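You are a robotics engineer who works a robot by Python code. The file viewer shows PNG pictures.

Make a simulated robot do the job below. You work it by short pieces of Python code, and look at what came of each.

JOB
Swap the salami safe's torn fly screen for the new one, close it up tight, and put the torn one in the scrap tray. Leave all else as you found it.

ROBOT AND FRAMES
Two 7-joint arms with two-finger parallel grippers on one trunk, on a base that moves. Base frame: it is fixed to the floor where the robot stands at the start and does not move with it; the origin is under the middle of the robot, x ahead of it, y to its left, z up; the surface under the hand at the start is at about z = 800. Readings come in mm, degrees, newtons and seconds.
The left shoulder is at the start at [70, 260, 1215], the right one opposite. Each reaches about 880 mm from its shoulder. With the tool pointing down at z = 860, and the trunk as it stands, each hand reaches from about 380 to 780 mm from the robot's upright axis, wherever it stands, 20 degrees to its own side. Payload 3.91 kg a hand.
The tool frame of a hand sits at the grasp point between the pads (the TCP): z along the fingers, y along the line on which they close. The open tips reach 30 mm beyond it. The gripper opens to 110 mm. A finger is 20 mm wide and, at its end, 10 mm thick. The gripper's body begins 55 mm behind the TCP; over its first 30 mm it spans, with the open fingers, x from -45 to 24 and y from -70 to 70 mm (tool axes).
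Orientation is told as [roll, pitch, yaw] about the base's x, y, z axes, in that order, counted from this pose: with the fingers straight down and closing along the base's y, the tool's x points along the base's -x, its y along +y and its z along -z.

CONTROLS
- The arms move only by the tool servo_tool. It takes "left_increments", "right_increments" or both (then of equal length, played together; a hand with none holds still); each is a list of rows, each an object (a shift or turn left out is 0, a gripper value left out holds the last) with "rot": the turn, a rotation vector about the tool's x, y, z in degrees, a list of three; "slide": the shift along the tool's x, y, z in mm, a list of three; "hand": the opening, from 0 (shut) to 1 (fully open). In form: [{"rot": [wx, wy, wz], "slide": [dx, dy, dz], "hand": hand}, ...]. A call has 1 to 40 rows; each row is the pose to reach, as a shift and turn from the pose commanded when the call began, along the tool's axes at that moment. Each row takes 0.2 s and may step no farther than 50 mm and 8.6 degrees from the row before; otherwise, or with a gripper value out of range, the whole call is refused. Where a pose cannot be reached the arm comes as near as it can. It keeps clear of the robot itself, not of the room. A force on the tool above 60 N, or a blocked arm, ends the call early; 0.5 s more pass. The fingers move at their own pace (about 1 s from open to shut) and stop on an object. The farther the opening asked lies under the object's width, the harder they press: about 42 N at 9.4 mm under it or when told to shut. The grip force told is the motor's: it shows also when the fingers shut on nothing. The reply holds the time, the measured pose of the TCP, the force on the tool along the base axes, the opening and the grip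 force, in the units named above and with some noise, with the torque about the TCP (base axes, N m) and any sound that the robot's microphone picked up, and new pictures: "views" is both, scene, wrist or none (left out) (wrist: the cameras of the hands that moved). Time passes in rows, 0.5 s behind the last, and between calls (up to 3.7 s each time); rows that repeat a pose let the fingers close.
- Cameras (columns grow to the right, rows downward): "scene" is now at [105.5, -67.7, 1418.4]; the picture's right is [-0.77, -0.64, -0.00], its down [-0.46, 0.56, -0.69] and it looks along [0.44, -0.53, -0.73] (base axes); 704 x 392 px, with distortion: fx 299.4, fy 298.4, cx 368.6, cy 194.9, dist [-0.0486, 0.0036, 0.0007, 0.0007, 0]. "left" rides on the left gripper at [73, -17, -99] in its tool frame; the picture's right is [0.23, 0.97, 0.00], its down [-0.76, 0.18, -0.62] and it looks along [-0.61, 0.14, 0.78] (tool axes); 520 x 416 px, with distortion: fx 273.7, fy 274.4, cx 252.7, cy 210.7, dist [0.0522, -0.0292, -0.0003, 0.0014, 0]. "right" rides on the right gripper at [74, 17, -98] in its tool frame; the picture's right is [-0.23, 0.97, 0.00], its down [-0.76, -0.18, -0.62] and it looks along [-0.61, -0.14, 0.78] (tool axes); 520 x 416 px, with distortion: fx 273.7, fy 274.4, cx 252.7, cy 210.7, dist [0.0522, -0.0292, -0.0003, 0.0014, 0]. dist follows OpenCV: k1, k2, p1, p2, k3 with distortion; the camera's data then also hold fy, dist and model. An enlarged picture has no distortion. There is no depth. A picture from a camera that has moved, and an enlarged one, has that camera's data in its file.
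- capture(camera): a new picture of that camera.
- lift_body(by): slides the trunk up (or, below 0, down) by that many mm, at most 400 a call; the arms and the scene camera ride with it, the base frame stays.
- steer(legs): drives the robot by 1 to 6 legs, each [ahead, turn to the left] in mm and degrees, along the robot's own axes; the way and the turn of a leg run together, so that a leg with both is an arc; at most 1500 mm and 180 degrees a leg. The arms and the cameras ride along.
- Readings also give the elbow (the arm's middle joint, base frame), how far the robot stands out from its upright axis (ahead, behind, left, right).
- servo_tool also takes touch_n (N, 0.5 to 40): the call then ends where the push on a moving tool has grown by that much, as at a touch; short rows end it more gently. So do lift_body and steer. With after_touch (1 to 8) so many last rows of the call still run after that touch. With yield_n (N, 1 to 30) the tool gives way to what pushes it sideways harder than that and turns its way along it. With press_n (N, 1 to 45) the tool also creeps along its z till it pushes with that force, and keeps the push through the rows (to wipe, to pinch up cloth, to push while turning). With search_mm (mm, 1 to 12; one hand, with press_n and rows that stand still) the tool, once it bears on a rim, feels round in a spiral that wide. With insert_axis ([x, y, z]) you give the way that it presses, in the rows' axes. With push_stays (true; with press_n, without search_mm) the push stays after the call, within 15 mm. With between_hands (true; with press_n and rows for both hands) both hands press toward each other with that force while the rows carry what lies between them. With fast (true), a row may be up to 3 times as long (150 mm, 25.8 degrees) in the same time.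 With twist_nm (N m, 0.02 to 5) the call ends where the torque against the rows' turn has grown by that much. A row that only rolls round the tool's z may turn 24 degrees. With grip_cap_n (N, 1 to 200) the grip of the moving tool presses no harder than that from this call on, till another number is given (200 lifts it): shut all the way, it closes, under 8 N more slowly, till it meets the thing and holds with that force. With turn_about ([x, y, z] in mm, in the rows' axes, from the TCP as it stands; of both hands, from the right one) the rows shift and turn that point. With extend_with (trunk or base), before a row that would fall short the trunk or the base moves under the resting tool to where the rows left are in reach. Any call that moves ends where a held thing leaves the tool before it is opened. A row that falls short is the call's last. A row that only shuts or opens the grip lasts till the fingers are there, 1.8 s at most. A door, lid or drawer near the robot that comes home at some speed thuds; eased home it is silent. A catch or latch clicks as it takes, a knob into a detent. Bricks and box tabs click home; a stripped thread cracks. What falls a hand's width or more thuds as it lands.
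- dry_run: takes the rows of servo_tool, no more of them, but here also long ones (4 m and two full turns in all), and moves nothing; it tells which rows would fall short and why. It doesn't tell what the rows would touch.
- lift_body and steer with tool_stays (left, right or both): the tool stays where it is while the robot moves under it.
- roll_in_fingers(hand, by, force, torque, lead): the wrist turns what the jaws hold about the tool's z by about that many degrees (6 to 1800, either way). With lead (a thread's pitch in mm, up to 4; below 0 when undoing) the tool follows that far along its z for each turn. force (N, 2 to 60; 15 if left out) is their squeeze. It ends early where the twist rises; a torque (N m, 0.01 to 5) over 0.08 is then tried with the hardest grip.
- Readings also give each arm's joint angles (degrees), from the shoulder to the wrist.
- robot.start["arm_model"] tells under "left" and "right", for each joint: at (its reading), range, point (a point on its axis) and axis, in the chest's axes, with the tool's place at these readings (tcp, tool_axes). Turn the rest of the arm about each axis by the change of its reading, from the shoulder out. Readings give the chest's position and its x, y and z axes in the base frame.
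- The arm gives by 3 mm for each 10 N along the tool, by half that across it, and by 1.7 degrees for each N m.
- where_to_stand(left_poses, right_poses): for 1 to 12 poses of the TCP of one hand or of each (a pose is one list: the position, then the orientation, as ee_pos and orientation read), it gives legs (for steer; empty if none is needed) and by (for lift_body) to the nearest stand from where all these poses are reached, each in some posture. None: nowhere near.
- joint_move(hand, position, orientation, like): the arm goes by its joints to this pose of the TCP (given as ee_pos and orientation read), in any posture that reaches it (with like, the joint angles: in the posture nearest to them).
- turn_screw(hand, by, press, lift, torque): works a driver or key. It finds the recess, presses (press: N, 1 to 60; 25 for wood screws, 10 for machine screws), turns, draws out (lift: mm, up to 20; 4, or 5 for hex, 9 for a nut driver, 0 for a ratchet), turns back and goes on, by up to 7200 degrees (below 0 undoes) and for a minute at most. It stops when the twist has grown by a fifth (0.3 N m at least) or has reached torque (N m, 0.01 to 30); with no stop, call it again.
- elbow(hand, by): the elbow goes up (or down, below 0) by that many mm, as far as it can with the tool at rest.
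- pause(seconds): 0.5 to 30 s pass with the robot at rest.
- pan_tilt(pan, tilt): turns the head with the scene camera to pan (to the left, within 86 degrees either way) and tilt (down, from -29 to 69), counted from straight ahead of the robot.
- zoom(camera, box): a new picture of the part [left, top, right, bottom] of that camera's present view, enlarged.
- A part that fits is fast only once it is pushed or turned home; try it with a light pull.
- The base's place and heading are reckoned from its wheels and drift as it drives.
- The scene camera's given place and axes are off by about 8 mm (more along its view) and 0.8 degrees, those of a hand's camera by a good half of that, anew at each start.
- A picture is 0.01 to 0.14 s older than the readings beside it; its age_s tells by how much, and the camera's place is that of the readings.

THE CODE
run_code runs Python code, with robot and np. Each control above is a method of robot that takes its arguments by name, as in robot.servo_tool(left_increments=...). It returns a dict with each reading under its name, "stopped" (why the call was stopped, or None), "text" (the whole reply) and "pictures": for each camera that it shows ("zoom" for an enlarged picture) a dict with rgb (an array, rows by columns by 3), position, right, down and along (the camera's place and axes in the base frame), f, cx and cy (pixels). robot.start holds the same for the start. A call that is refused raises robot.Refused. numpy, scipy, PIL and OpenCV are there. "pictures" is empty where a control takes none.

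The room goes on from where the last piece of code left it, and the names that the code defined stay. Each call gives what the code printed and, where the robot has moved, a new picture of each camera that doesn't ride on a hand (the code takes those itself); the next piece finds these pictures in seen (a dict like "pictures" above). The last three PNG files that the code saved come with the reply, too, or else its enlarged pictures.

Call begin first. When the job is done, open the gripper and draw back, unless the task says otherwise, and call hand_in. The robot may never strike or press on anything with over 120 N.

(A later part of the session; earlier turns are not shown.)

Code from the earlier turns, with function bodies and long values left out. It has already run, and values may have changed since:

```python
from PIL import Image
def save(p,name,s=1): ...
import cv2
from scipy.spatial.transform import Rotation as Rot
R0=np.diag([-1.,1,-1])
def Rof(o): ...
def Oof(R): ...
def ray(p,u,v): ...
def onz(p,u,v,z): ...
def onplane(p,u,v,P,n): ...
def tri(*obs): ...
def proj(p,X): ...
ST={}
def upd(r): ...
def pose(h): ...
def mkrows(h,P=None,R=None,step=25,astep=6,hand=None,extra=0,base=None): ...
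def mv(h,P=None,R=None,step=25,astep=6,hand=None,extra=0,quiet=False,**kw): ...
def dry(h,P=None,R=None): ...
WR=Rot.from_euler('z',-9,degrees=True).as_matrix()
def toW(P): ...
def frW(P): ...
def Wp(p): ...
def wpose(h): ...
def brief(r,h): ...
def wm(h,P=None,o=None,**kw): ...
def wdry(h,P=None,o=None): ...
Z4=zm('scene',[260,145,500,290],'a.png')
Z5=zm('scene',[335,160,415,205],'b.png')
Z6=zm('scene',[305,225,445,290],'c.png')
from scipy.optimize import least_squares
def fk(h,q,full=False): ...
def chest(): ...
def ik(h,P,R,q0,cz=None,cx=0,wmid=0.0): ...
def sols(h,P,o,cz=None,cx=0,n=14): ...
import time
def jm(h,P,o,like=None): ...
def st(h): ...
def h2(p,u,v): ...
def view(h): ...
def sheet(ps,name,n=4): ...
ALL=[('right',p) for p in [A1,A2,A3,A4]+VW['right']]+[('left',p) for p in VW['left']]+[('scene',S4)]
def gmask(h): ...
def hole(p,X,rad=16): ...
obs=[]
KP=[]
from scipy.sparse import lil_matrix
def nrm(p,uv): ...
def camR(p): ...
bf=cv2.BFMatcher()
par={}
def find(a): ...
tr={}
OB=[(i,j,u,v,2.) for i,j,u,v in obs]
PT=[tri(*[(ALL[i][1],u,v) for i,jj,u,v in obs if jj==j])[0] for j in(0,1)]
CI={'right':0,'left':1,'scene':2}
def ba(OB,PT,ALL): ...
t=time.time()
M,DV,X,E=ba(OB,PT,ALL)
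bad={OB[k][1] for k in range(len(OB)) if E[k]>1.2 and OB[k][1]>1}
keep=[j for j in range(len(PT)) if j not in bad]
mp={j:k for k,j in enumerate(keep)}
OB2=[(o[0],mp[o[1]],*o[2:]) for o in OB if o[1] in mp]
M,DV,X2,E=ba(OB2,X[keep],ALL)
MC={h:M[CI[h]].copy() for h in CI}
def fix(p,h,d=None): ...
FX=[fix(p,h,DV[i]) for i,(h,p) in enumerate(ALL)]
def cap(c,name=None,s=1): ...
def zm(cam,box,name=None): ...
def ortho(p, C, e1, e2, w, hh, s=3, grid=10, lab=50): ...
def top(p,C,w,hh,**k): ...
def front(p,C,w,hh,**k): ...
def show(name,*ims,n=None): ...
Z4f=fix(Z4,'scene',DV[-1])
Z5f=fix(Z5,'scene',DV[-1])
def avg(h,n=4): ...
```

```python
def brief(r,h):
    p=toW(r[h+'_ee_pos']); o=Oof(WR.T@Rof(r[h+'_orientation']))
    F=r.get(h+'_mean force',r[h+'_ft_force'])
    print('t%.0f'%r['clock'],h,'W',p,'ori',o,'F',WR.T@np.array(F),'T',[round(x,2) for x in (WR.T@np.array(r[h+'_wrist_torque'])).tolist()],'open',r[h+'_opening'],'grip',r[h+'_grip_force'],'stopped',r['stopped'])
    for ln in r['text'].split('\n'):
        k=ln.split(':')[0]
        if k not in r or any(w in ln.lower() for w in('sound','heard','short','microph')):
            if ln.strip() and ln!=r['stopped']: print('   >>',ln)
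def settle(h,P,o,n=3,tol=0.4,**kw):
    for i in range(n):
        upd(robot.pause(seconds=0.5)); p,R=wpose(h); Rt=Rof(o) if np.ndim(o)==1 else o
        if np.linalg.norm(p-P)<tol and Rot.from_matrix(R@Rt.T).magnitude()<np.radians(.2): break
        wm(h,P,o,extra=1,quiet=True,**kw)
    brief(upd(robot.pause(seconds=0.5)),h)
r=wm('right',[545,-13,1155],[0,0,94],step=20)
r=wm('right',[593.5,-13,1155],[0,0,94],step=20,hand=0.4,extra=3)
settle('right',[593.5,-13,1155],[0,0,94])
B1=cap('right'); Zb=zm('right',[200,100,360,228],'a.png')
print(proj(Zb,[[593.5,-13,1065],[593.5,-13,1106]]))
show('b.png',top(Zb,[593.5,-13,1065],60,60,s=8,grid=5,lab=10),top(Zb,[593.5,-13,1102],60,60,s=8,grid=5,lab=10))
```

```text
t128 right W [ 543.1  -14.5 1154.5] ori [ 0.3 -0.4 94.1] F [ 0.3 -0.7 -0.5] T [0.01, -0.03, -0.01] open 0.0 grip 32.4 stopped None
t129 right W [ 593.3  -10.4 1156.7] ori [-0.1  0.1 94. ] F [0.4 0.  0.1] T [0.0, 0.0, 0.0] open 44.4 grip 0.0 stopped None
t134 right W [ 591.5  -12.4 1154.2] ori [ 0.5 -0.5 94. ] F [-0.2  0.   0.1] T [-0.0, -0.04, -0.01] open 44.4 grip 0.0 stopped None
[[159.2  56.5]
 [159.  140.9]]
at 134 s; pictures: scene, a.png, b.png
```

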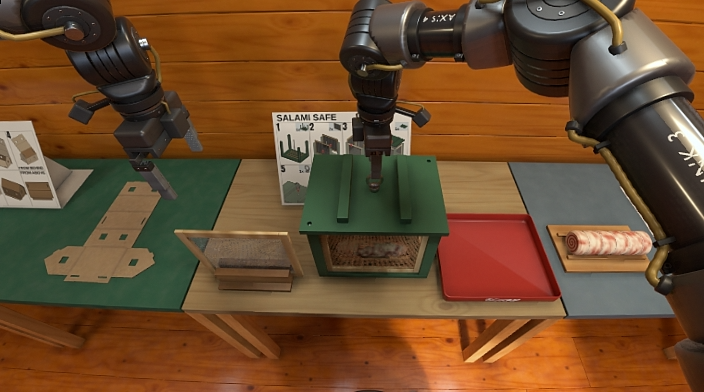

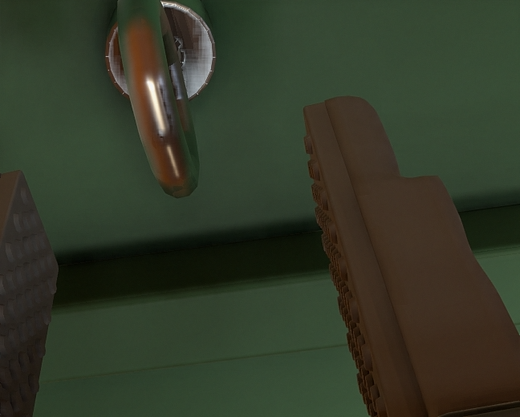

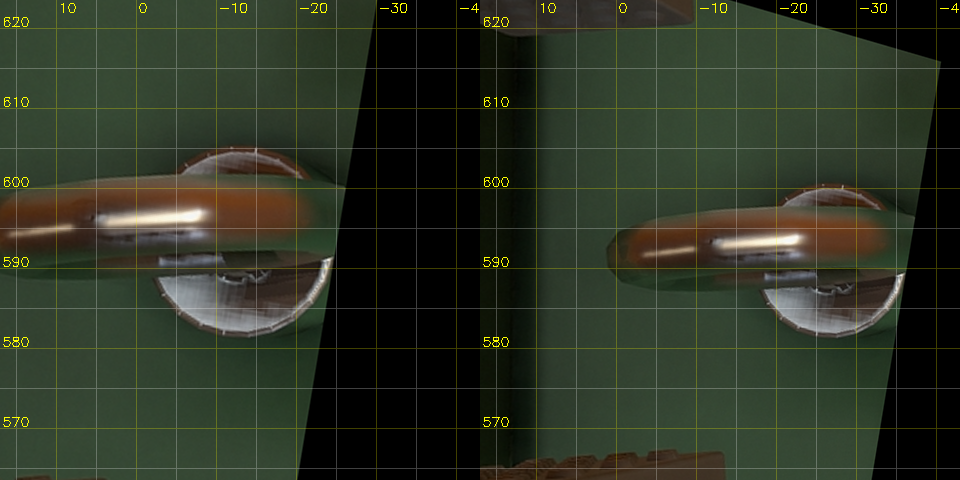

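```python
def rel(h,dW=(0,0,0),rW=(0,0,0),step=10,astep=6,hand=None,extra=1,quiet=False,n=None,**kw):
    # shift / turn in W axes, from the commanded pose
    p,R=wpose(h); d=R.T@np.array(dW,float); w=R.T@np.array(rW,float)
    n=n or int(max(1,np.ceil(np.linalg.norm(d)/step),np.ceil(np.linalg.norm(w)/astep)))
    rows=[]
    for i in list(range(1,n+1))+[n]*extra:
        row={'slide':(d*i/n).tolist(),'rot':(w*i/n).tolist()}
        if hand is not None: row['hand']=hand
        rows.append(row)
    r=upd(robot.servo_tool(**{h+'_increments':rows},**kw))
    if not quiet: brief(r,h)
    return r
def ps(h,s=0.5,quiet=False):
    r=upd(robot.pause(seconds=s))
    if not quiet: brief(r,h)
    return r
r=wm('right',[593.4,-13,1099],[0,0,94],step=6,extra=2,touch_n=6)
ps('right',1.0)
B2=cap('right','a.png',2); Zs=zm('scene',[335,150,415,205],'b.png')
```

```text
t136 right W [ 594.8  -12.4 1099.5] ori [-0.   0.3 94. ] F [-0.3  0.1 -0.1] T [0.01, 0.0, 0.0] open 44.4 grip 0.1 stopped None
t138 right W [ 593.8  -12.7 1099.8] ori [-0.   0.3 94. ] F [-0.2  0.3  0.1] T [-0.03, -0.0, 0.01] open 44.4 grip 0.0 stopped None
at 138 s; pictures: scene, a.png, b.png
```

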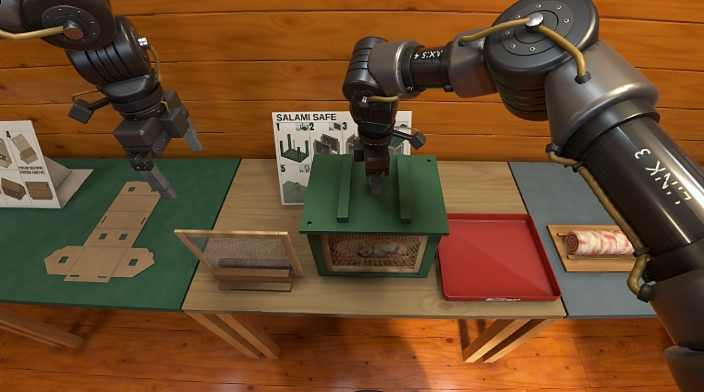

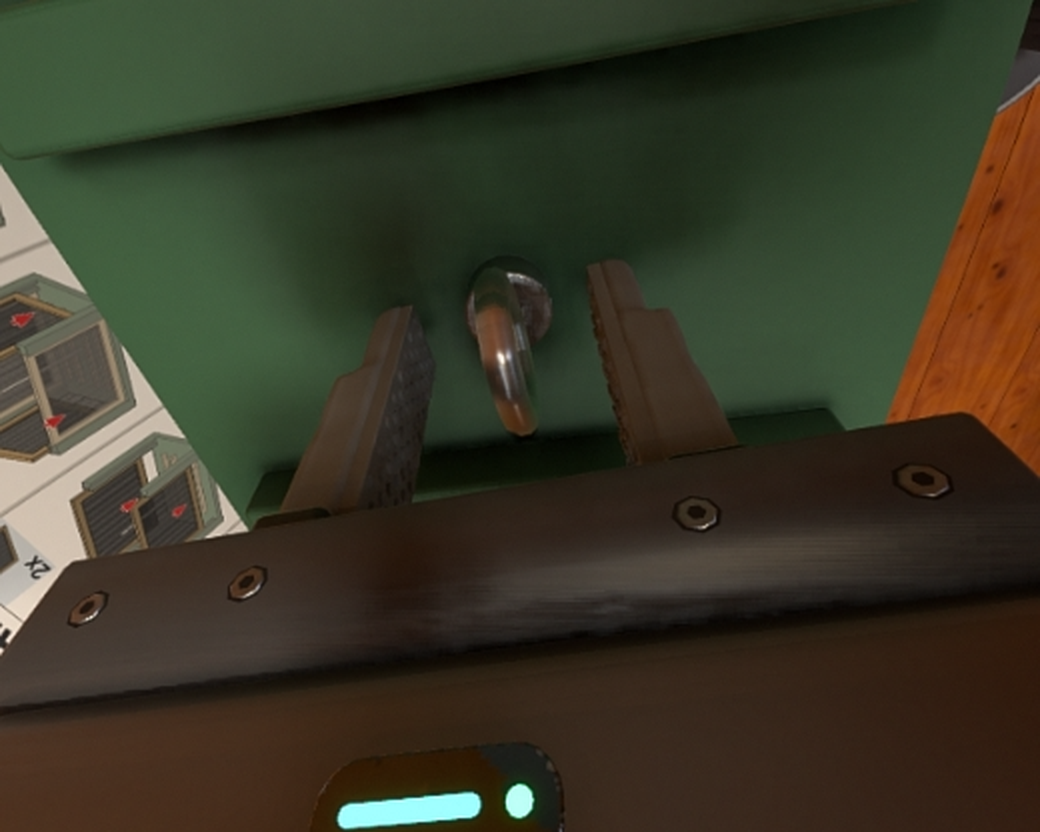

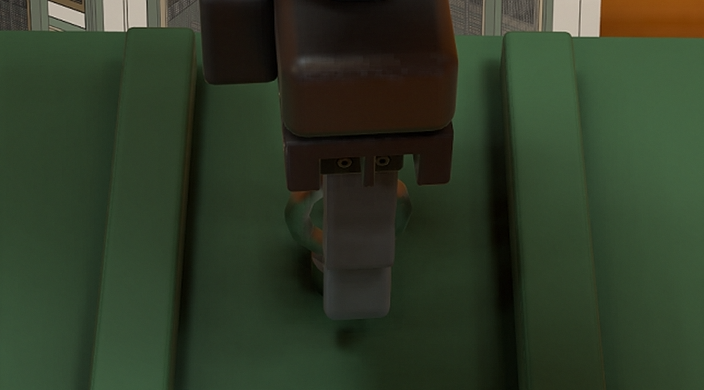

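```python
rel('right',(0,0,-1.5),extra=1)
rel('right',hand=0.0,extra=3,grip_cap_n=15)
ps('right',1.0)
rel('right',hand=0.0,extra=3,grip_cap_n=200)
ps('right',1.0)
B3=cap('right','a.png',2)
```

```text
t138 right W [ 594.5  -11.8 1098.1] ori [-0.   0.3 94. ] F [ 1.5  0.8 -0.2] T [0.0, 0.0, 0.03] open 44.4 grip 0.1 stopped None
t142 right W [ 594.3  -13.5 1097.6] ori [-0.1  0.3 94.2] F [-1.  -0.2  0. ] T [0.01, 0.08, 0.02] open 7.7 grip 31.5 stopped None
t143 right W [ 594.3  -13.4 1097.6] ori [ 0.   0.3 94.2] F [-3.2 -0.5  0.1] T [-0.1, 0.07, 0.02] open 7.7 grip 31.2 stopped None
t144 right W [ 594.3  -13.4 1097.6] ori [ 0.   0.3 94.2] F [-3.4 -0.3  0.3] T [0.05, 0.12, 0.04] open 7.7 grip 31.7 stopped None
t145 right W [ 594.3  -13.4 1097.6] ori [ 0.   0.3 94.2] F [-3.2 -0.5 -0. ] T [-0.05, 0.07, 0.03] open 7.7 grip 31.8 stopped None
at 145 s; pictures: scene, a.png
```

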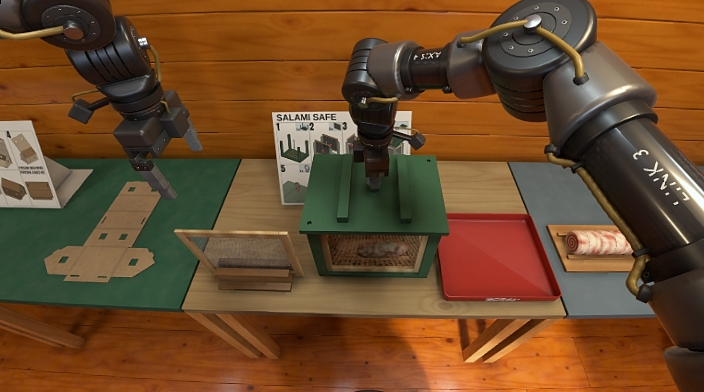

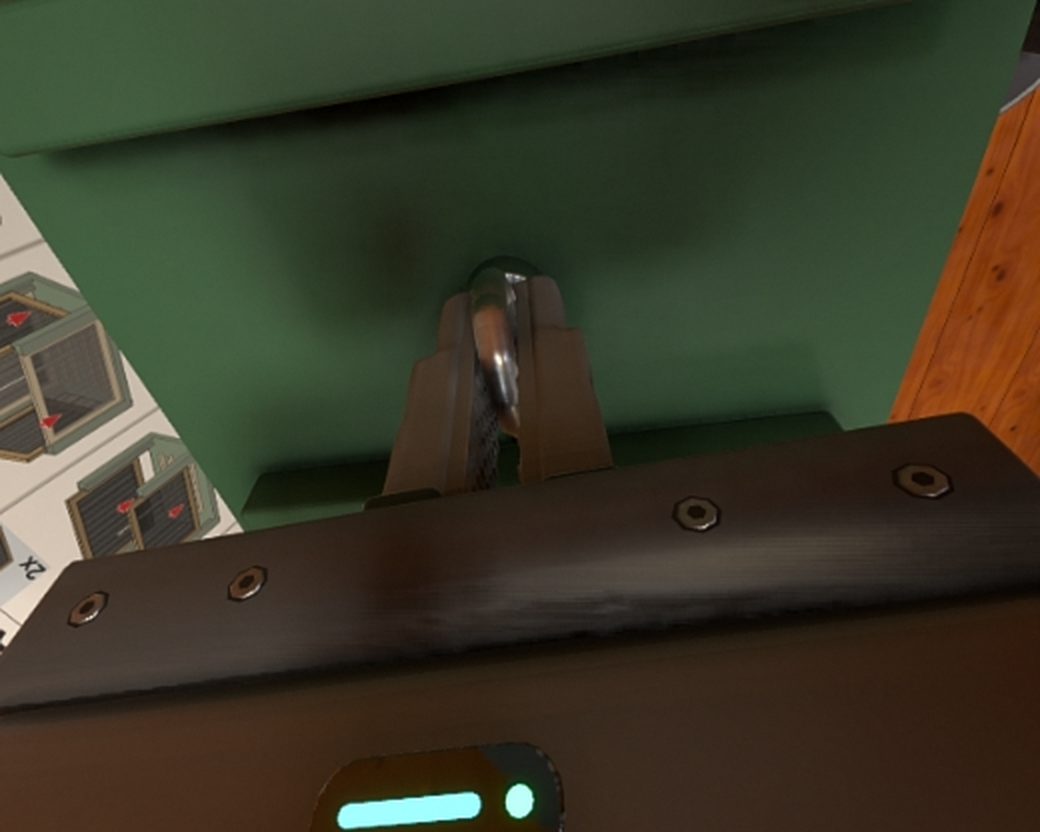

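```python
rel('right',(-0.5,0,0),extra=2)
for i in range(6):
    r=rel('right',(0,0,0),(0,0,3),astep=1.5,extra=2,twist_nm=1.2)
    if r['stopped']: break
s=cap('scene'); Zs=zm('scene',[260,145,500,290])
show('a.png',top(Zs,[593,-13,1054],360,280,s=2),top(Z4f,[593,-13,1054],360,280,s=2))
```

```text
t145 right W [ 594.3  -13.4 1097.6] ori [-0.1  0.3 94.2] F [-1.1 -1.   0.7] T [0.06, 0.1, 0.06] open 7.7 grip 31.8 stopped None
t146 right W [ 594.3  -13.5 1097.6] ori [ 0.   0.3 96.7] F [-0.1  1.6  0.7] T [-0.05, 0.03, -0.03] open 7.7 grip 32.1 stopped None
t147 right W [ 594.3  -13.5 1097.6] ori [-0.1  0.4 99.6] F [-0.6  2.4  0.2] T [-0.03, -0.01, -0.08] open 7.7 grip 31.5 stopped None
t148 right W [ 594.3  -13.5 1097.6] ori [  0.    0.3 102.9] F [-1.   2.1 -0.2] T [0.04, -0.01, -0.05] open 7.7 grip 31.9 stopped None
t149 right W [ 594.3  -13.5 1097.6] ori [  0.    0.4 106. ] F [-0.2  2.5  0.9] T [-0.06, 0.05, 0.01] open 7.7 grip 31.7 stopped None
t150 right W [ 594.3  -13.5 1097.6] ori [ -0.3   0.3 108.9] F [1.2 1.8 1.2] T [0.04, 0.18, 0.0] open 7.7 grip 32.0 stopped None
t152 right W [ 594.3  -13.5 1097.6] ori [ -0.1   0.3 111.9] F [1.4 2.3 0.9] T [-0.02, 0.04, -0.05] open 7.7 grip 31.7 stopped None
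at 152 s; pictures: scene, a.png
```

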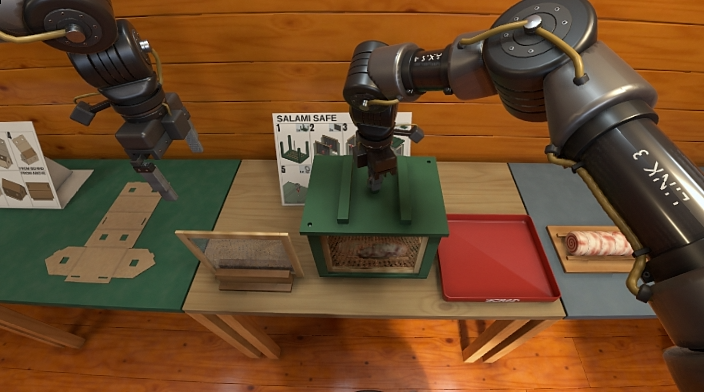

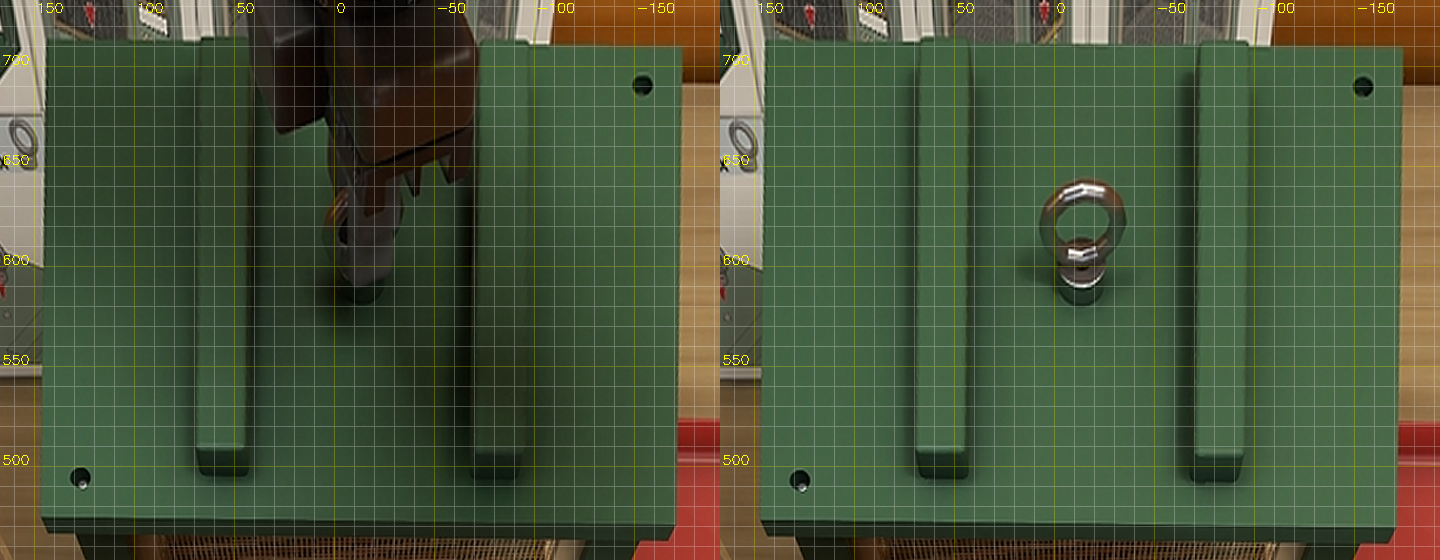

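```python
def FW(h,r=None):
    r=r or ST; return WR.T@np.array(r.get(h+'_mean force',r[h+'_ft_force']))
TURN=18.
def turn(a,dz=0,null=True,**kw):
    global TURN
    F=FW('right'); d=np.clip(F*[.12,.12,.2],-1,1) if null else np.zeros(3); d[2]+=dz
    p,R=wpose('right'); n=int(np.ceil(abs(a)/8)); rows=[{'slide':(R.T@d*i/n).tolist(),'rot':[0,0,-a*i/n]} for i in list(range(1,n+1))+[n]*2]
    r=upd(robot.servo_tool(right_increments=rows,**kw)); brief(r,'right'); TURN+=a; return r
for i in range(4):
    r=turn(40.5,0.15,twist_nm=0.8)
    if r['stopped']: break
st('right'); B4=cap('right','a.png',2)
```

```text
t153 right W [ 594.3  -13.5 1097.7] ori [  0.    0.3 152.4] F [-1.1  2.7  0.5] T [-0.05, 0.05, 0.0] open 7.7 grip 31.5 stopped None
t155 right W [ 594.3  -13.5 1097.9] ori [   0.1    0.4 -167. ] F [-1.2  2.   0.1] T [0.03, -0.04, -0.01] open 7.7 grip 31.3 stopped None
t157 right W [ 594.3  -13.5 1098. ] ori [   0.1    0.2 -126.6] F [-2.3 -1.2 -2.3] T [0.2, -0.01, -0.01] open 7.7 grip 31.9 stopped None
t158 right W [ 593.5  -12.8 1098.6] ori [  0.    0.2 -86.1] F [-1.6  1.8 -0.2] T [0.17, -0.02, 0.03] open 7.7 grip 31.7 stopped None
   q [103.2, -8.5, -126.5, 65.1, -58.9, 27.4, -106.8] elbow [ 434.3 -181.8 1450.2] chest z 1382.7
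at 158 s; pictures: scene, a.png
```

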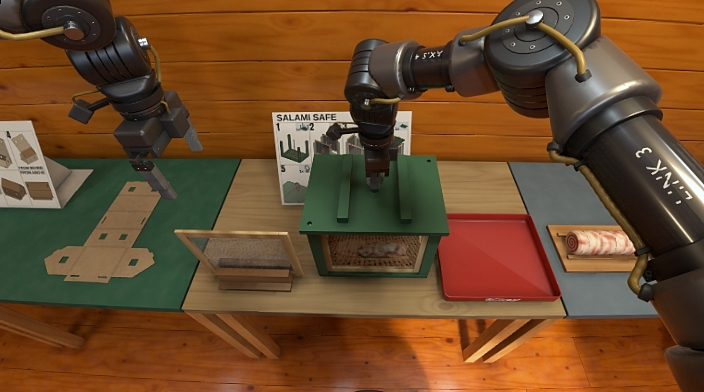

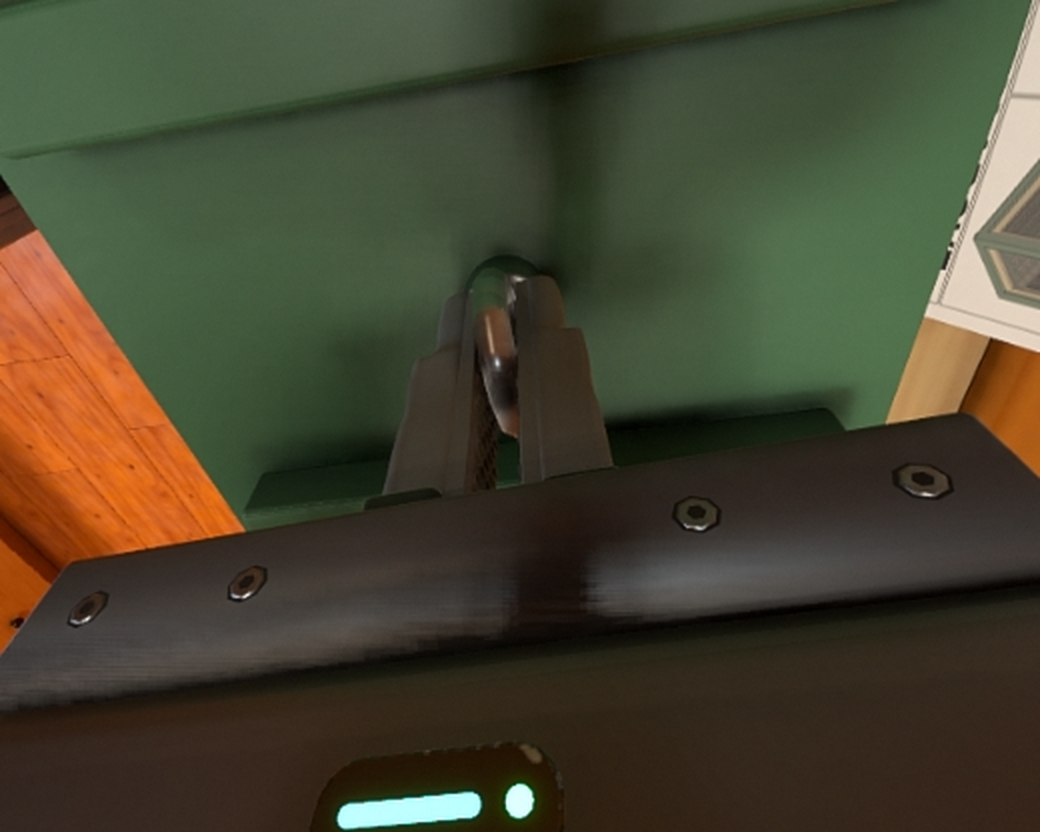

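```python
def pulltest(d=2.0):
    z0=wpose('right')[0][2]; F0=FW('right')[2]
    rel('right',(0,0,d),step=1,extra=3,quiet=True); z1=wpose('right')[0][2]; F1=FW('right')[2]
    print('pull: z %.1f->%.1f  Fz %.1f->%.1f'%(z0,z1,F0,F1))
    held=F1<-2.5
    if held: rel('right',(0,0,-d),step=1,extra=2,quiet=True)
    return held
def regrip(a):
    rel('right',hand=0.5,extra=2,quiet=True)
    assert ST['right_opening']>50
    n=9; rows=[{'rot':[0,0,-a*i/n]} for i in list(range(1,n+1))+[n]*2]
    r=upd(robot.servo_tool(right_increments=rows)); assert not r['stopped'],r['stopped']
    p,_=wpose('right'); e=np.array([593.9,-13.1,0])-p; e[2]=0
    if np.linalg.norm(e)>1.3: rel('right',e*.6,extra=2,quiet=True)
    rel('right',hand=0.0,extra=4)
for k in range(2):
    if not pulltest(): print('free?'); break
    regrip(-180)
    for i in range(3):
        r=turn(60,0.22,twist_nm=0.8); assert not r['stopped']
print(TURN)
Zs=zm('scene',[335,160,415,205],'a.png')
```

```text
pull: z 1098.6->1098.6  Fz -0.2->-2.8
t166 right W [ 594.5  -12.7 1097.7] ori [-0.1  0.3 93.7] F [0.8 0.1 0.3] T [0.62, 0.3, -0.02] open 7.6 grip 42.1 stopped None
t168 right W [ 594.4  -12.8 1097.9] ori [  0.    0.1 154. ] F [0.5 1.4 0.7] T [-0.1, -0.13, -0.04] open 7.5 grip 41.6 stopped None
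t171 right W [ 594.4  -12.9 1098.1] ori [   0.     0.2 -146.4] F [-1.6 -0.3  0. ] T [0.01, -0.15, 0.02] open 7.5 grip 41.9 stopped None
t173 right W [ 592.7  -12.  1099.6] ori [  0.    0.1 -86.1] F [-1.4 -0.7 -0.3] T [-0.48, -0.07, -0.05] open 7.6 grip 41.6 stopped None
pull: z 1099.6->1099.6  Fz -0.3->-3.6
t182 right W [ 594.1  -13.6 1099.7] ori [-0.1  0.3 94. ] F [0.1 0.2 0.4] T [0.52, 0.41, 0.0] open 7.6 grip 42.2 stopped None
t184 right W [ 594.1  -14.6 1100.2] ori [  0.    0.1 153.9] F [0.7 1.9 1.1] T [-0.1, -0.07, -0.02] open 7.6 grip 41.4 stopped None
t186 right W [ 594.4  -12.  1100.2] ori [   0.     0.1 -146. ] F [1.7 2.4 1.2] T [0.01, 0.0, 0.01] open 7.6 grip 41.9 stopped None
t188 right W [ 594.4  -12.1 1101.4] ori [  0.2   0.  -86.2] F [0.5 4.6 1.4] T [0.39, 0.47, -0.06] open 7.6 grip 42.0 stopped None
540.0
at 188 s; pictures: scene, a.png
```

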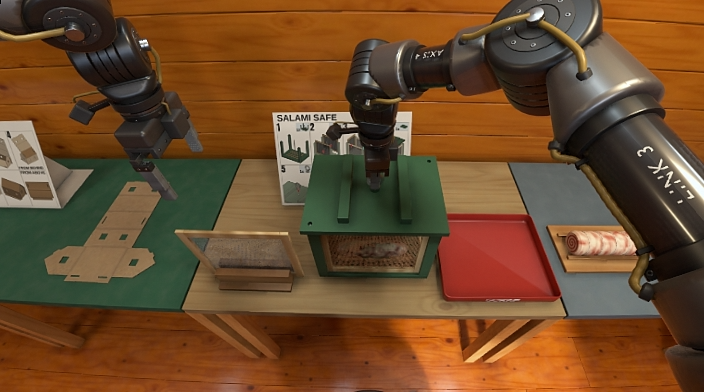

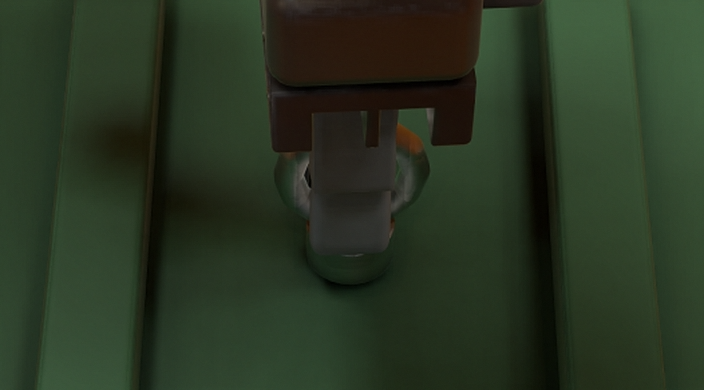

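```python
def pulltest(d=3.0):
    z0=wpose('right')[0][2]; F0=FW('right')[2]
    rel('right',(0,0,d),step=1,extra=3,quiet=True); z1=wpose('right')[0][2]; F1=FW('right')[2]
    print('pull: z %.1f->%.1f  Fz %.1f->%.1f'%(z0,z1,F0,F1))
    held=F1<-2.5
    if held: rel('right',(0,0,-d),step=1,extra=2,quiet=True)
    return held
for k in range(4):
    if not pulltest(): print('free?'); break
    regrip(-180)
    for i in range(3):
        r=turn(60,0.22,twist_nm=0.8); assert not r['stopped']
print(TURN)
Zs=zm('scene',[335,160,415,205],'a.png')
```

```text
pull: z 1101.4->1101.5  Fz 1.4->-5.2
t197 right W [ 594.1  -12.9 1100.7] ori [-0.1  0.1 93.8] F [-0.6 -0.3  0.1] T [-0.25, -0.04, -0.02] open 7.5 grip 41.8 stopped None
t199 right W [ 594.4  -12.7 1100.9] ori [  0.    0.1 153.7] F [ 0.1 -0.6  0.5] T [-0.18, -0.1, 0.01] open 7.5 grip 41.8 stopped None
t201 right W [ 594.4  -12.4 1101.1] ori [   0.     0.1 -145.9] F [0.2 0.3 0.9] T [0.04, 0.28, 0.02] open 7.5 grip 41.9 stopped None
t203 right W [ 594.3  -12.6 1101.6] ori [  0.2   0.2 -86. ] F [-1.9  2.5 -0.3] T [-0.04, 0.15, -0.01] open 7.5 grip 41.9 stopped None
pull: z 1101.6->1101.6  Fz -0.3->-4.3
t211 right W [ 593.1  -13.9 1100.6] ori [-0.3  0.2 93.9] F [1.  0.3 0.2] T [0.01, 0.03, 0.0] open 7.5 grip 41.6 stopped None
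t213 right W [ 593.4  -13.8 1100.8] ori [ -0.1   0.2 153.8] F [-0.8  1.9 -0.2] T [-0.02, -0.0, -0.02] open 7.5 grip 42.1 stopped None
t215 right W [ 593.3  -13.6 1101. ] ori [   0.     0.2 -146.2] F [-1.4  1.9  0.4] T [0.07, -0.02, -0.01] open 7.5 grip 42.2 stopped None
t218 right W [ 593.1  -13.5 1101.3] ori [  0.1   0.1 -86.2] F [-0.4 -0.7  0.9] T [0.46, 0.17, -0.03] open 7.5 grip 41.8 stopped None
pull: z 1101.3->1101.3  Fz 0.9->-9.4
t226 right W [ 593.3  -11.7 1101.7] ori [-0.2  0.3 93.8] F [-0.9  0.   0.1] T [-0.02, 0.07, 0.03] open 7.7 grip 42.1 stopped None
t228 right W [ 591.8  -12.6 1101.6] ori [  0.    0.2 153.7] F [-1.3 -0.1 -0.2] T [-0.01, -0.03, 0.0] open 7.7 grip 42.0 stopped None
t230 right W [ 593.3  -13.9 1100.8] ori [   0.     0.2 -146.4] F [-4.  -0.7 -0.3] T [0.03, -0.02, -0.01] open 7.7 grip 42.2 stopped None
t232 right W [ 593.7  -14.  1102.8] ori [  0.1   0.2 -86.1] F [ 1.3 -0.9  0.5] T [0.0, -0.03, -0.05] open 7.7 grip 41.5 stopped None
pull: z 1102.8->1102.9  Fz 0.5->-6.2
t241 right W [ 593.5  -13.4 1102.5] ori [-0.2  0.2 93.8] F [-0.4  0.1  0. ] T [0.04, 0.14, -0.03] open 7.4 grip 42.3 stopped None
t243 right W [ 593.7  -13.4 1102.7] ori [  0.    0.  153.9] F [-0.5  2.3  0. ] T [0.03, -0.02, -0.05] open 7.4 grip 42.4 stopped None
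t245 right W [ 593.7  -13.2 1102.9] ori [   0.     0.2 -145.9] F [-0.   2.6  0.8] T [0.03, -0.02, -0.07] open 7.4 grip 42.0 stopped None
t247 right W [ 593.8  -12.9 1103.1] ori [  0.1   0.1 -86. ] F [1.5 2.  1. ] T [0.17, 0.03, -0.04] open 7.4 grip 41.8 stopped None
1260.0
at 247 s; pictures: scene, a.png
```

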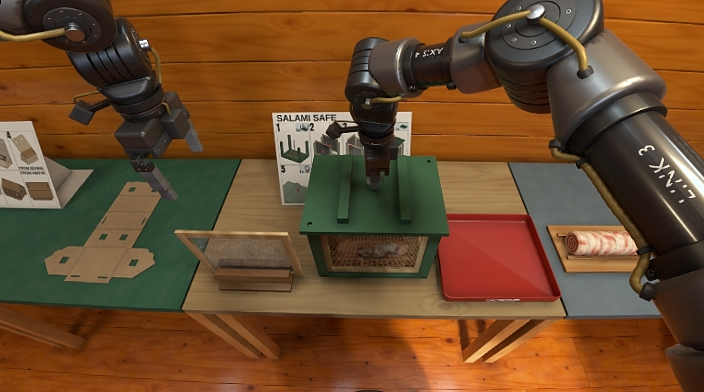

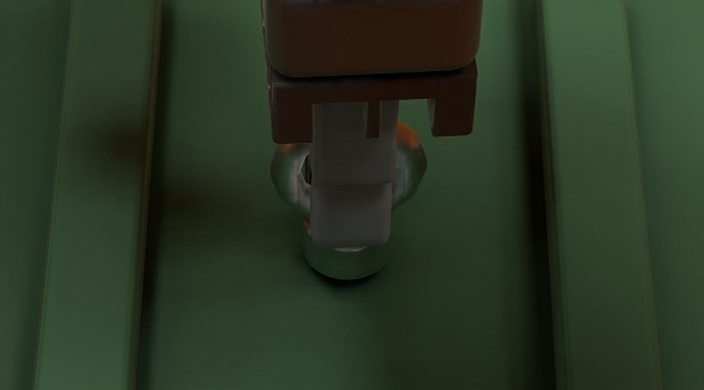

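```python
free=False
for k in range(6):
    if not pulltest(): print('free?'); free=True; break
    regrip(-180)
    for i in range(3):
        r=turn(60,0.22,twist_nm=0.8); assert not r['stopped']
print(TURN)
Zs=zm('scene',[335,160,415,205],'a.png')
```

```text
pull: z 1103.1->1103.1  Fz 1.0->-4.8
t256 right W [ 594.1  -13.3 1103. ] ori [-0.1  0.3 93.9] F [1.1 0.2 0.1] T [0.03, 0.02, 0.03] open 7.7 grip 42.0 stopped None
t258 right W [ 594.5  -13.2 1103.2] ori [ -0.2   0.3 153.8] F [ 3.1  1.5 -0. ] T [-0.03, -0.08, 0.0] open 7.7 grip 41.7 stopped None
t260 right W [ 594.4  -12.8 1103.4] ori [   0.     0.4 -146.2] F [2.1 1.8 0.1] T [-0.01, 0.02, 0.02] open 7.7 grip 41.9 stopped None
t262 right W [ 592.4  -12.4 1104.7] ori [  0.2   0.2 -86. ] F [-1.9  1.8 -0.1] T [0.35, 0.01, 0.04] open 7.7 grip 41.9 stopped None
pull: z 1104.7->1104.7  Fz -0.1->-7.4
t270 right W [ 594.2  -13.6 1105.1] ori [-0.1  0.4 93.8] F [ 0.  -0.1  0.5] T [0.02, 0.09, 0.0] open 7.3 grip 41.5 stopped None
t272 right W [ 594.7  -13.2 1105.3] ori [  0.    0.3 153.9] F [-0.7 -0.6 -0.3] T [0.01, 0.0, 0.01] open 7.3 grip 41.8 stopped None
t274 right W [ 594.4  -12.2 1103.1] ori [   0.     0.2 -146.1] F [ 1.5 -0.2 -0.6] T [0.01, -0.03, 0.0] open 7.3 grip 41.8 stopped None
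t276 right W [ 594.   -11.9 1103.3] ori [  0.    0.2 -86.2] F [-3.2  1.   0.7] T [0.52, 0.02, -0.05] open 7.3 grip 42.4 stopped None
pull: z 1103.3->1103.4  Fz 0.7->-5.7
t285 right W [ 593.3  -12.1 1103.7] ori [-0.2  0.2 93.9] F [0.5 0.  0.5] T [-0.01, 0.1, 0.02] open 7.2 grip 41.9 stopped None
t287 right W [ 593.   -12.4 1103.9] ori [ -0.1   0.1 154.2] F [-2.3  1.4 -0.1] T [0.01, -0.05, -0.01] open 7.2 grip 41.8 stopped None
t289 right W [ 594.1  -13.8 1105.2] ori [   0.1    0.2 -146.1] F [-2.  -0.3  0.1] T [-0.03, 0.01, 0.01] open 7.2 grip 42.1 stopped None
t291 right W [ 594.4  -14.  1105.5] ori [  0.1   0.1 -86.2] F [-0.1 -0.6  0.3] T [-0.01, 0.22, -0.02] open 7.2 grip 42.0 stopped None
pull: z 1105.5->1105.5  Fz 0.3->-7.5
t299 right W [ 593.5  -13.4 1104.4] ori [-0.2  0.2 93.6] F [ 0.  -0.5  0. ] T [-0.01, 0.09, -0.02] open 7.5 grip 42.0 stopped None
t301 right W [ 594.3  -12.6 1106.5] ori [  0.3   0.1 154.1] F [-0.3 -0.2 -0.1] T [-0.02, 0.05, 0.01] open 7.5 grip 42.0 stopped None
t303 right W [ 594.1  -12.9 1107. ] ori [   0.1    0.2 -146.2] F [-0.1  0.4 -1.2] T [0.01, 0.04, 0.01] open 7.5 grip 42.3 stopped None
t305 right W [ 592.9  -12.  1105.9] ori [  0.2   0.1 -86.1] F [-0.8  1.5 -0.6] T [0.05, 0.04, 0.0] open 7.5 grip 42.0 stopped None
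pull: z 1105.9->1108.8  Fz -0.6->-0.6
free?
1980.0
at 307 s; pictures: scene, a.png
```

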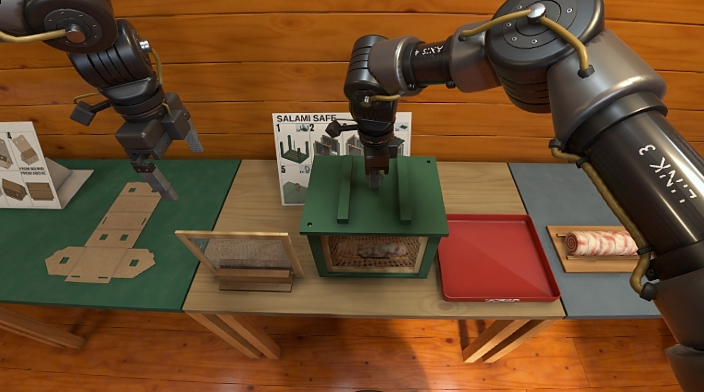

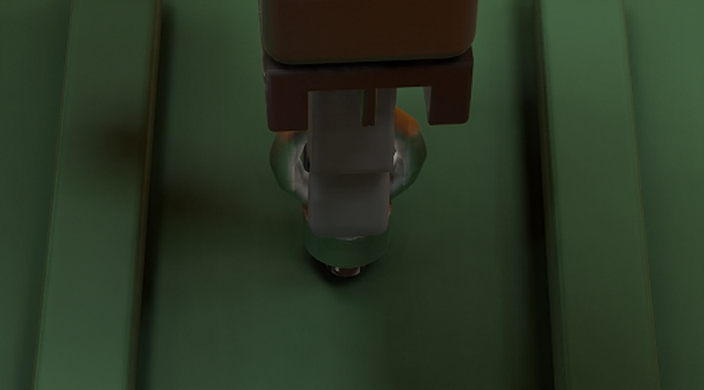

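```python
rel('right',(0,0,70),step=10,extra=2)
Zrod=zm('scene',[335,150,415,205],'a.png')
qR=np.array([100,10,-116,80,-60,10,80.]); qL=qR.copy()
for cx in(0,60,90):
    print('cx',cx)
    for h,P,o,cz in[('left',[690,400,850],[0,0,180],1120),('left',[690,535,850],[0,0,180],1120),('left',[690,535,1120],[0,0,180],1300),('left',[690,535,850],[0,0,180],1200),('right',[740,-300,845],[0,0,90],1120),('right',[740,-300,845],[0,0,90],1200),('left',[495,305,1030],[0,0,-90],1380),('left',[495,305,1270],[0,0,-90],1380),('left',[503,-12,1270],[0,0,-90],1380),('right',[503,-12,1270],[0,0,90],1380),('right',[503,-12,1030],[0,0,90],1380),('right',[593,-12,1100],[0,0,90],1380),('left',[593,55,1085],[0,0,180],1380)]:
        q0=qR.copy(); q0[6]=-20 if o[2]==180 else 80
        q,e,m=ik(h,np.array(P,float),Rof(o),q0,cz,cx,1.0); print('  ',h,P,cz,q.round(0),'err %.1f margin %.0f'%(e,m))
```

```text
t309 right W [ 594.2  -13.  1180.6] ori [  0.3   0.1 -86.2] F [ 0.3  0.1 -0.5] T [0.02, -0.01, -0.03] open 7.5 grip 42.4 stopped None
cx 0
   left [690, 400, 850] 1120 [  98.   16. -143.   34.  -63.   46.  -65.] err 0.0 margin 4
   left [690, 535, 850] 1120 [  94.   24. -147.   22.  -61.   50.  -78.] err 26.9 margin 0
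   left [690, 535, 1120] 1300 [ 104.   25. -147.   25.  -71.   50.  -85.] err 34.1 margin 0
   left [690, 535, 850] 1200 [  85.   24. -147.   19.  -51.   50.  -72.] err 28.8 margin 0
   right [740, -300, 845] 1120 [  94.    4. -147.   24.  -59.   51.   34.] err 20.7 margin 0
   right [740, -300, 845] 1200 [  86.    4. -147.   21.  -52.   48.   38.] err 25.3 margin 0
   left [495, 305, 1030] 1380 [  96.   40. -119.  105.  -65.   -2.   63.] err 0.0 margin 19
   left [495, 305, 1270] 1380 [ 133.   36. -128.  110.  -70.   28.   67.] err 0.0 margin 14
   left [503, -12, 1270] 1380 [ 126.   -5. -116.   88.  -62.   37.   94.] err 0.0 margin 18
   right [503, -12, 1270] 1380 [ 127.   -1. -116.   92.  -62.   36.   94.] err 0.0 margin 22
   right [503, -12, 1030] 1380 [  95.   -2. -117.   86.  -63.    6.   89.] err 0.0 margin 21
   right [593, -12, 1100] 1380 [ 101.   -7. -121.   64.  -65.   24.   74.] err 0.0 margin 16
   left [593, 55, 1085] 1380 [ 100.   -1. -121.   70.  -64.   20.  -17.] err 0.0 margin 20
cx 60
   left [690, 400, 850] 1120 [ 103.   32. -126.   64.  -68.   23.  -57.] err 0.0 margin 16
   left [690, 535, 850] 1120 [  99.   33. -136.   38.  -69.   36.  -81.] err 0.0 margin 11
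   left [690, 535, 1120] 1300 [ 110.   30. -147.   39.  -72.   46.  -82.] err 0.0 margin 0
   left [690, 535, 850] 1200 [  89.   31. -134.   31.  -62.   36.  -81.] err 0.0 margin 13
   right [740, -300, 845] 1120 [  99.   15. -129.   47.  -67.   31.   36.] err 0.0 margin 17
   right [740, -300, 845] 1200 [  89.   13. -126.   38.  -65.   27.   31.] err 0.0 margin 19
   left [495, 305, 1030] 1380 [  96.   44. -120.  118.  -65.   -8.   72.] err 0.0 margin 19
   left [495, 305, 1270] 1380 [ 137.   42. -125.  124.  -70.   27.   76.] err 0.0 margin 14
   left [503, -12, 1270] 1380 [ 128.   -2. -110.  102.  -60.   33.  106.] err 0.0 margin 21
   right [503, -12, 1270] 1380 [ 128.    2. -111.  106.  -60.   32.  105.] err 0.0 margin 24
   right [503, -12, 1030] 1380 [  96.   -2. -116.  100.  -63.    1.  100.] err 0.0 margin 21
   right [593, -12, 1100] 1380 [ 104.   -3. -118.   83.  -63.   17.   87.] err 0.0 margin 20
   left [593, 55, 1085] 1380 [ 102.    3. -118.   88.  -63.   13.   -5.] err 0.0 margin 21
cx 90
   left [690, 400, 850] 1120 [ 105.   37. -125.   75.  -68.   18.  -52.] err 0.0 margin 16
   left [690, 535, 850] 1120 [ 103.   42. -128.   54.  -71.   25.  -77.] err 0.0 margin 13
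   left [690, 535, 1120] 1300 [ 115.   39. -139.   55.  -74.   34.  -78.] err 0.0 margin 8
   left [690, 535, 850] 1200 [  90.   41. -121.   47.  -67.   20.  -80.] err 0.0 margin 17
   right [740, -300, 845] 1120 [ 102.   21. -125.   62.  -67.   24.   43.] err 0.0 margin 17
   right [740, -300, 845] 1200 [  91.   21. -120.   55.  -66.   17.   38.] err 0.0 margin 18
   left [495, 305, 1030] 1380 [  96.   45. -120.  125.  -66.  -11.   76.] err 0.0 margin 18
   left [495, 305, 1270] 1380 [ 138.   44. -123.  131.  -71.   27.   81.] err 0.0 margin 13
   left [503, -12, 1270] 1380 [ 129.   -1. -107.  108.  -60.   31.  112.] err 0.0 margin 22
   right [503, -12, 1270] 1380 [ 129.    2. -108.  112.  -60.   30.  111.] err 0.0 margin 24
   right [503, -12, 1030] 1380 [  96.   -2. -116.  106.  -63.   -2.  106.] err 0.0 margin 21
   right [593, -12, 1100] 1380 [ 105.   -2. -117.   91.  -63.   14.   93.] err 0.0 margin 21
   left [593, 55, 1085] 1380 [ 103.    4. -118.   96.  -62.   10.    1.] err 0.0 margin 22
at 309 s; pictures: scene, a.png
```

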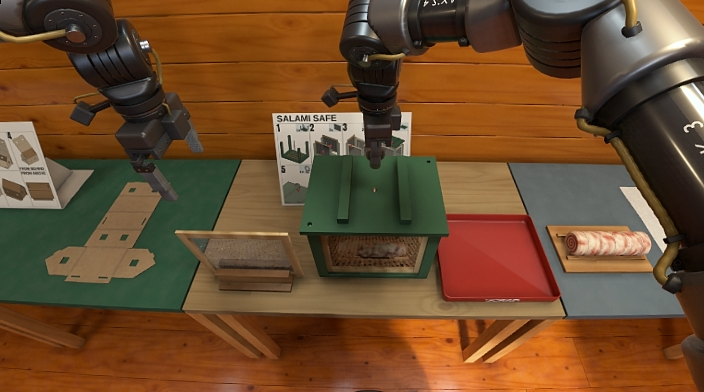

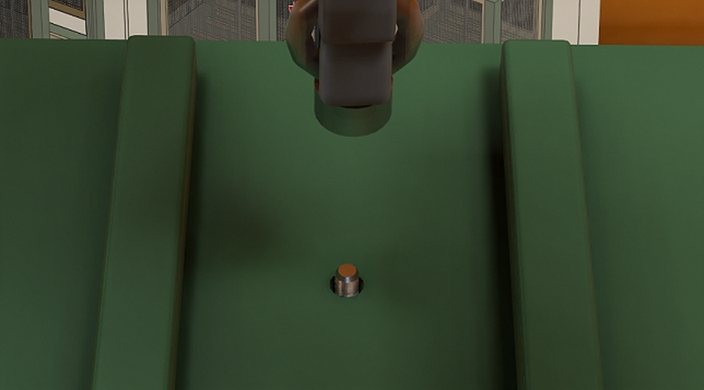

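```python
r=wm('right',[560,-330,1200],[0,0,180],step=25,extra=1)
r=wm('right',[560,-330,1200],[0,0,90],step=25,extra=1); st('right')
r=upd(robot.steer(legs=[[80,0]])); print(r['stopped'],r['robot x, y, heading'],toW(r['chest position']),r['stands out'])
r=upd(robot.pan_tilt(pan=0,tilt=55))
S5=cap('scene'); Z7=zm('scene',[240,110,520,270])
show('a.png',top(Z7,[593,-13,1054],360,280,s=2),top(S5,[700,0,800],1500,700,s=0.6,grid=50,lab=100))
```

```text
t312 right W [ 560.6 -328.2 1199.2] ori [   0.2    0.3 -179.6] F [ 0.4 -0.8 -0.5] T [-0.0, 0.01, -0.03] open 7.5 grip 42.0 stopped None
t316 right W [ 560.  -332.1 1200.8] ori [ 0.2  0.2 89.6] F [-0.4  0.  -0.6] T [-0.0, 0.02, 0.02] open 7.5 grip 42.4 stopped None
   q [116.7, 36.0, -121.8, 92.7, -73.9, 20.7, 54.0] elbow [ 363.2 -468.1 1512.9] chest z 1382.8
None [8.4, -318.4, -9.3] [  91.3   -0.9 1382.2] [628.0, 284.0, 563.0, 544.0]
at 319 s; pictures: scene, a.png
```

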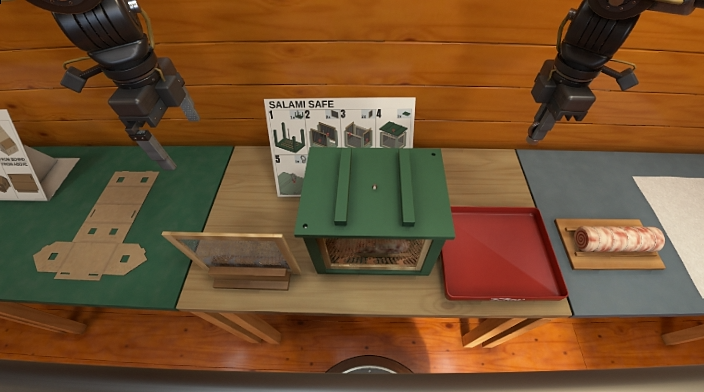

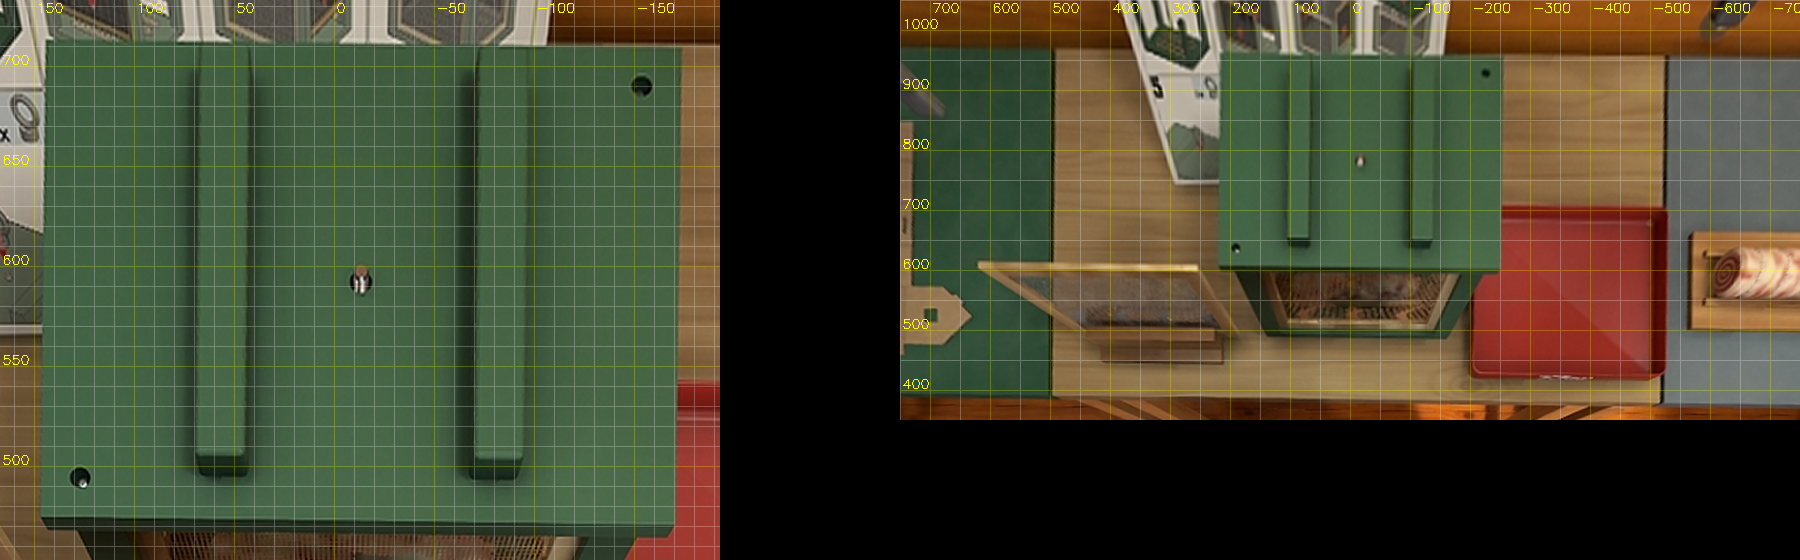

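```python
r=upd(robot.lift_body(by=-170,tool_stays='both')); brief(r,'right'); brief(r,'left'); st('right'); st('left')
wdry('right',[750,-350,900],[0,0,90])
r=wm('right',[700,-350,1020],[0,0,90],step=25,extra=1)
r=wm('right',[755,-350,900],[0,0,90],step=20,extra=2); st('right')
N1=cap('right','a.png',2)
```

```text
t322 right W [ 639.2 -330.5 1199.6] ori [ 0.2  0.  89.6] F [-0.7  0.9 -1.2] T [0.04, 0.02, 0.0] open 7.5 grip 41.4 stopped None
t322 left W [ 579.9  331.4 1239.6] ori [ -0.1   0.3 -90. ] F [ 0.3 -0.2  0.2] T [0.02, -0.02, 0.01] open 109.9 grip 0.0 stopped None
   q [135.7, 27.1, -129.7, 80.2, -83.8, 41.5, 41.3] elbow [ 405.8 -414.8 1448.2] chest z 1212.7
   q [146.2, 30.7, -131.5, 92.7, -83.7, 45.3, 46.4] elbow [ 351.7  430.8 1482.4] chest z 1212.7
every row is in reach
t325 right W [ 702.7 -350.6 1018.5] ori [-0.1  0.  90.2] F [ 0.4  0.8 -0.5] T [0.02, -0.04, -0.05] open 7.5 grip 41.4 stopped None
t328 right W [ 752.7 -350.   900.7] ori [ 0.1  0.  89.7] F [-0.  -0.1 -0.6] T [-0.01, -0.0, -0.01] open 7.5 grip 42.0 stopped None
   q [95.0, 19.1, -127.5, 44.6, -66.7, 28.2, 30.1] elbow [ 514.4 -364.6 1222.8] chest z 1212.3
at 327 s; pictures: scene, a.png
```

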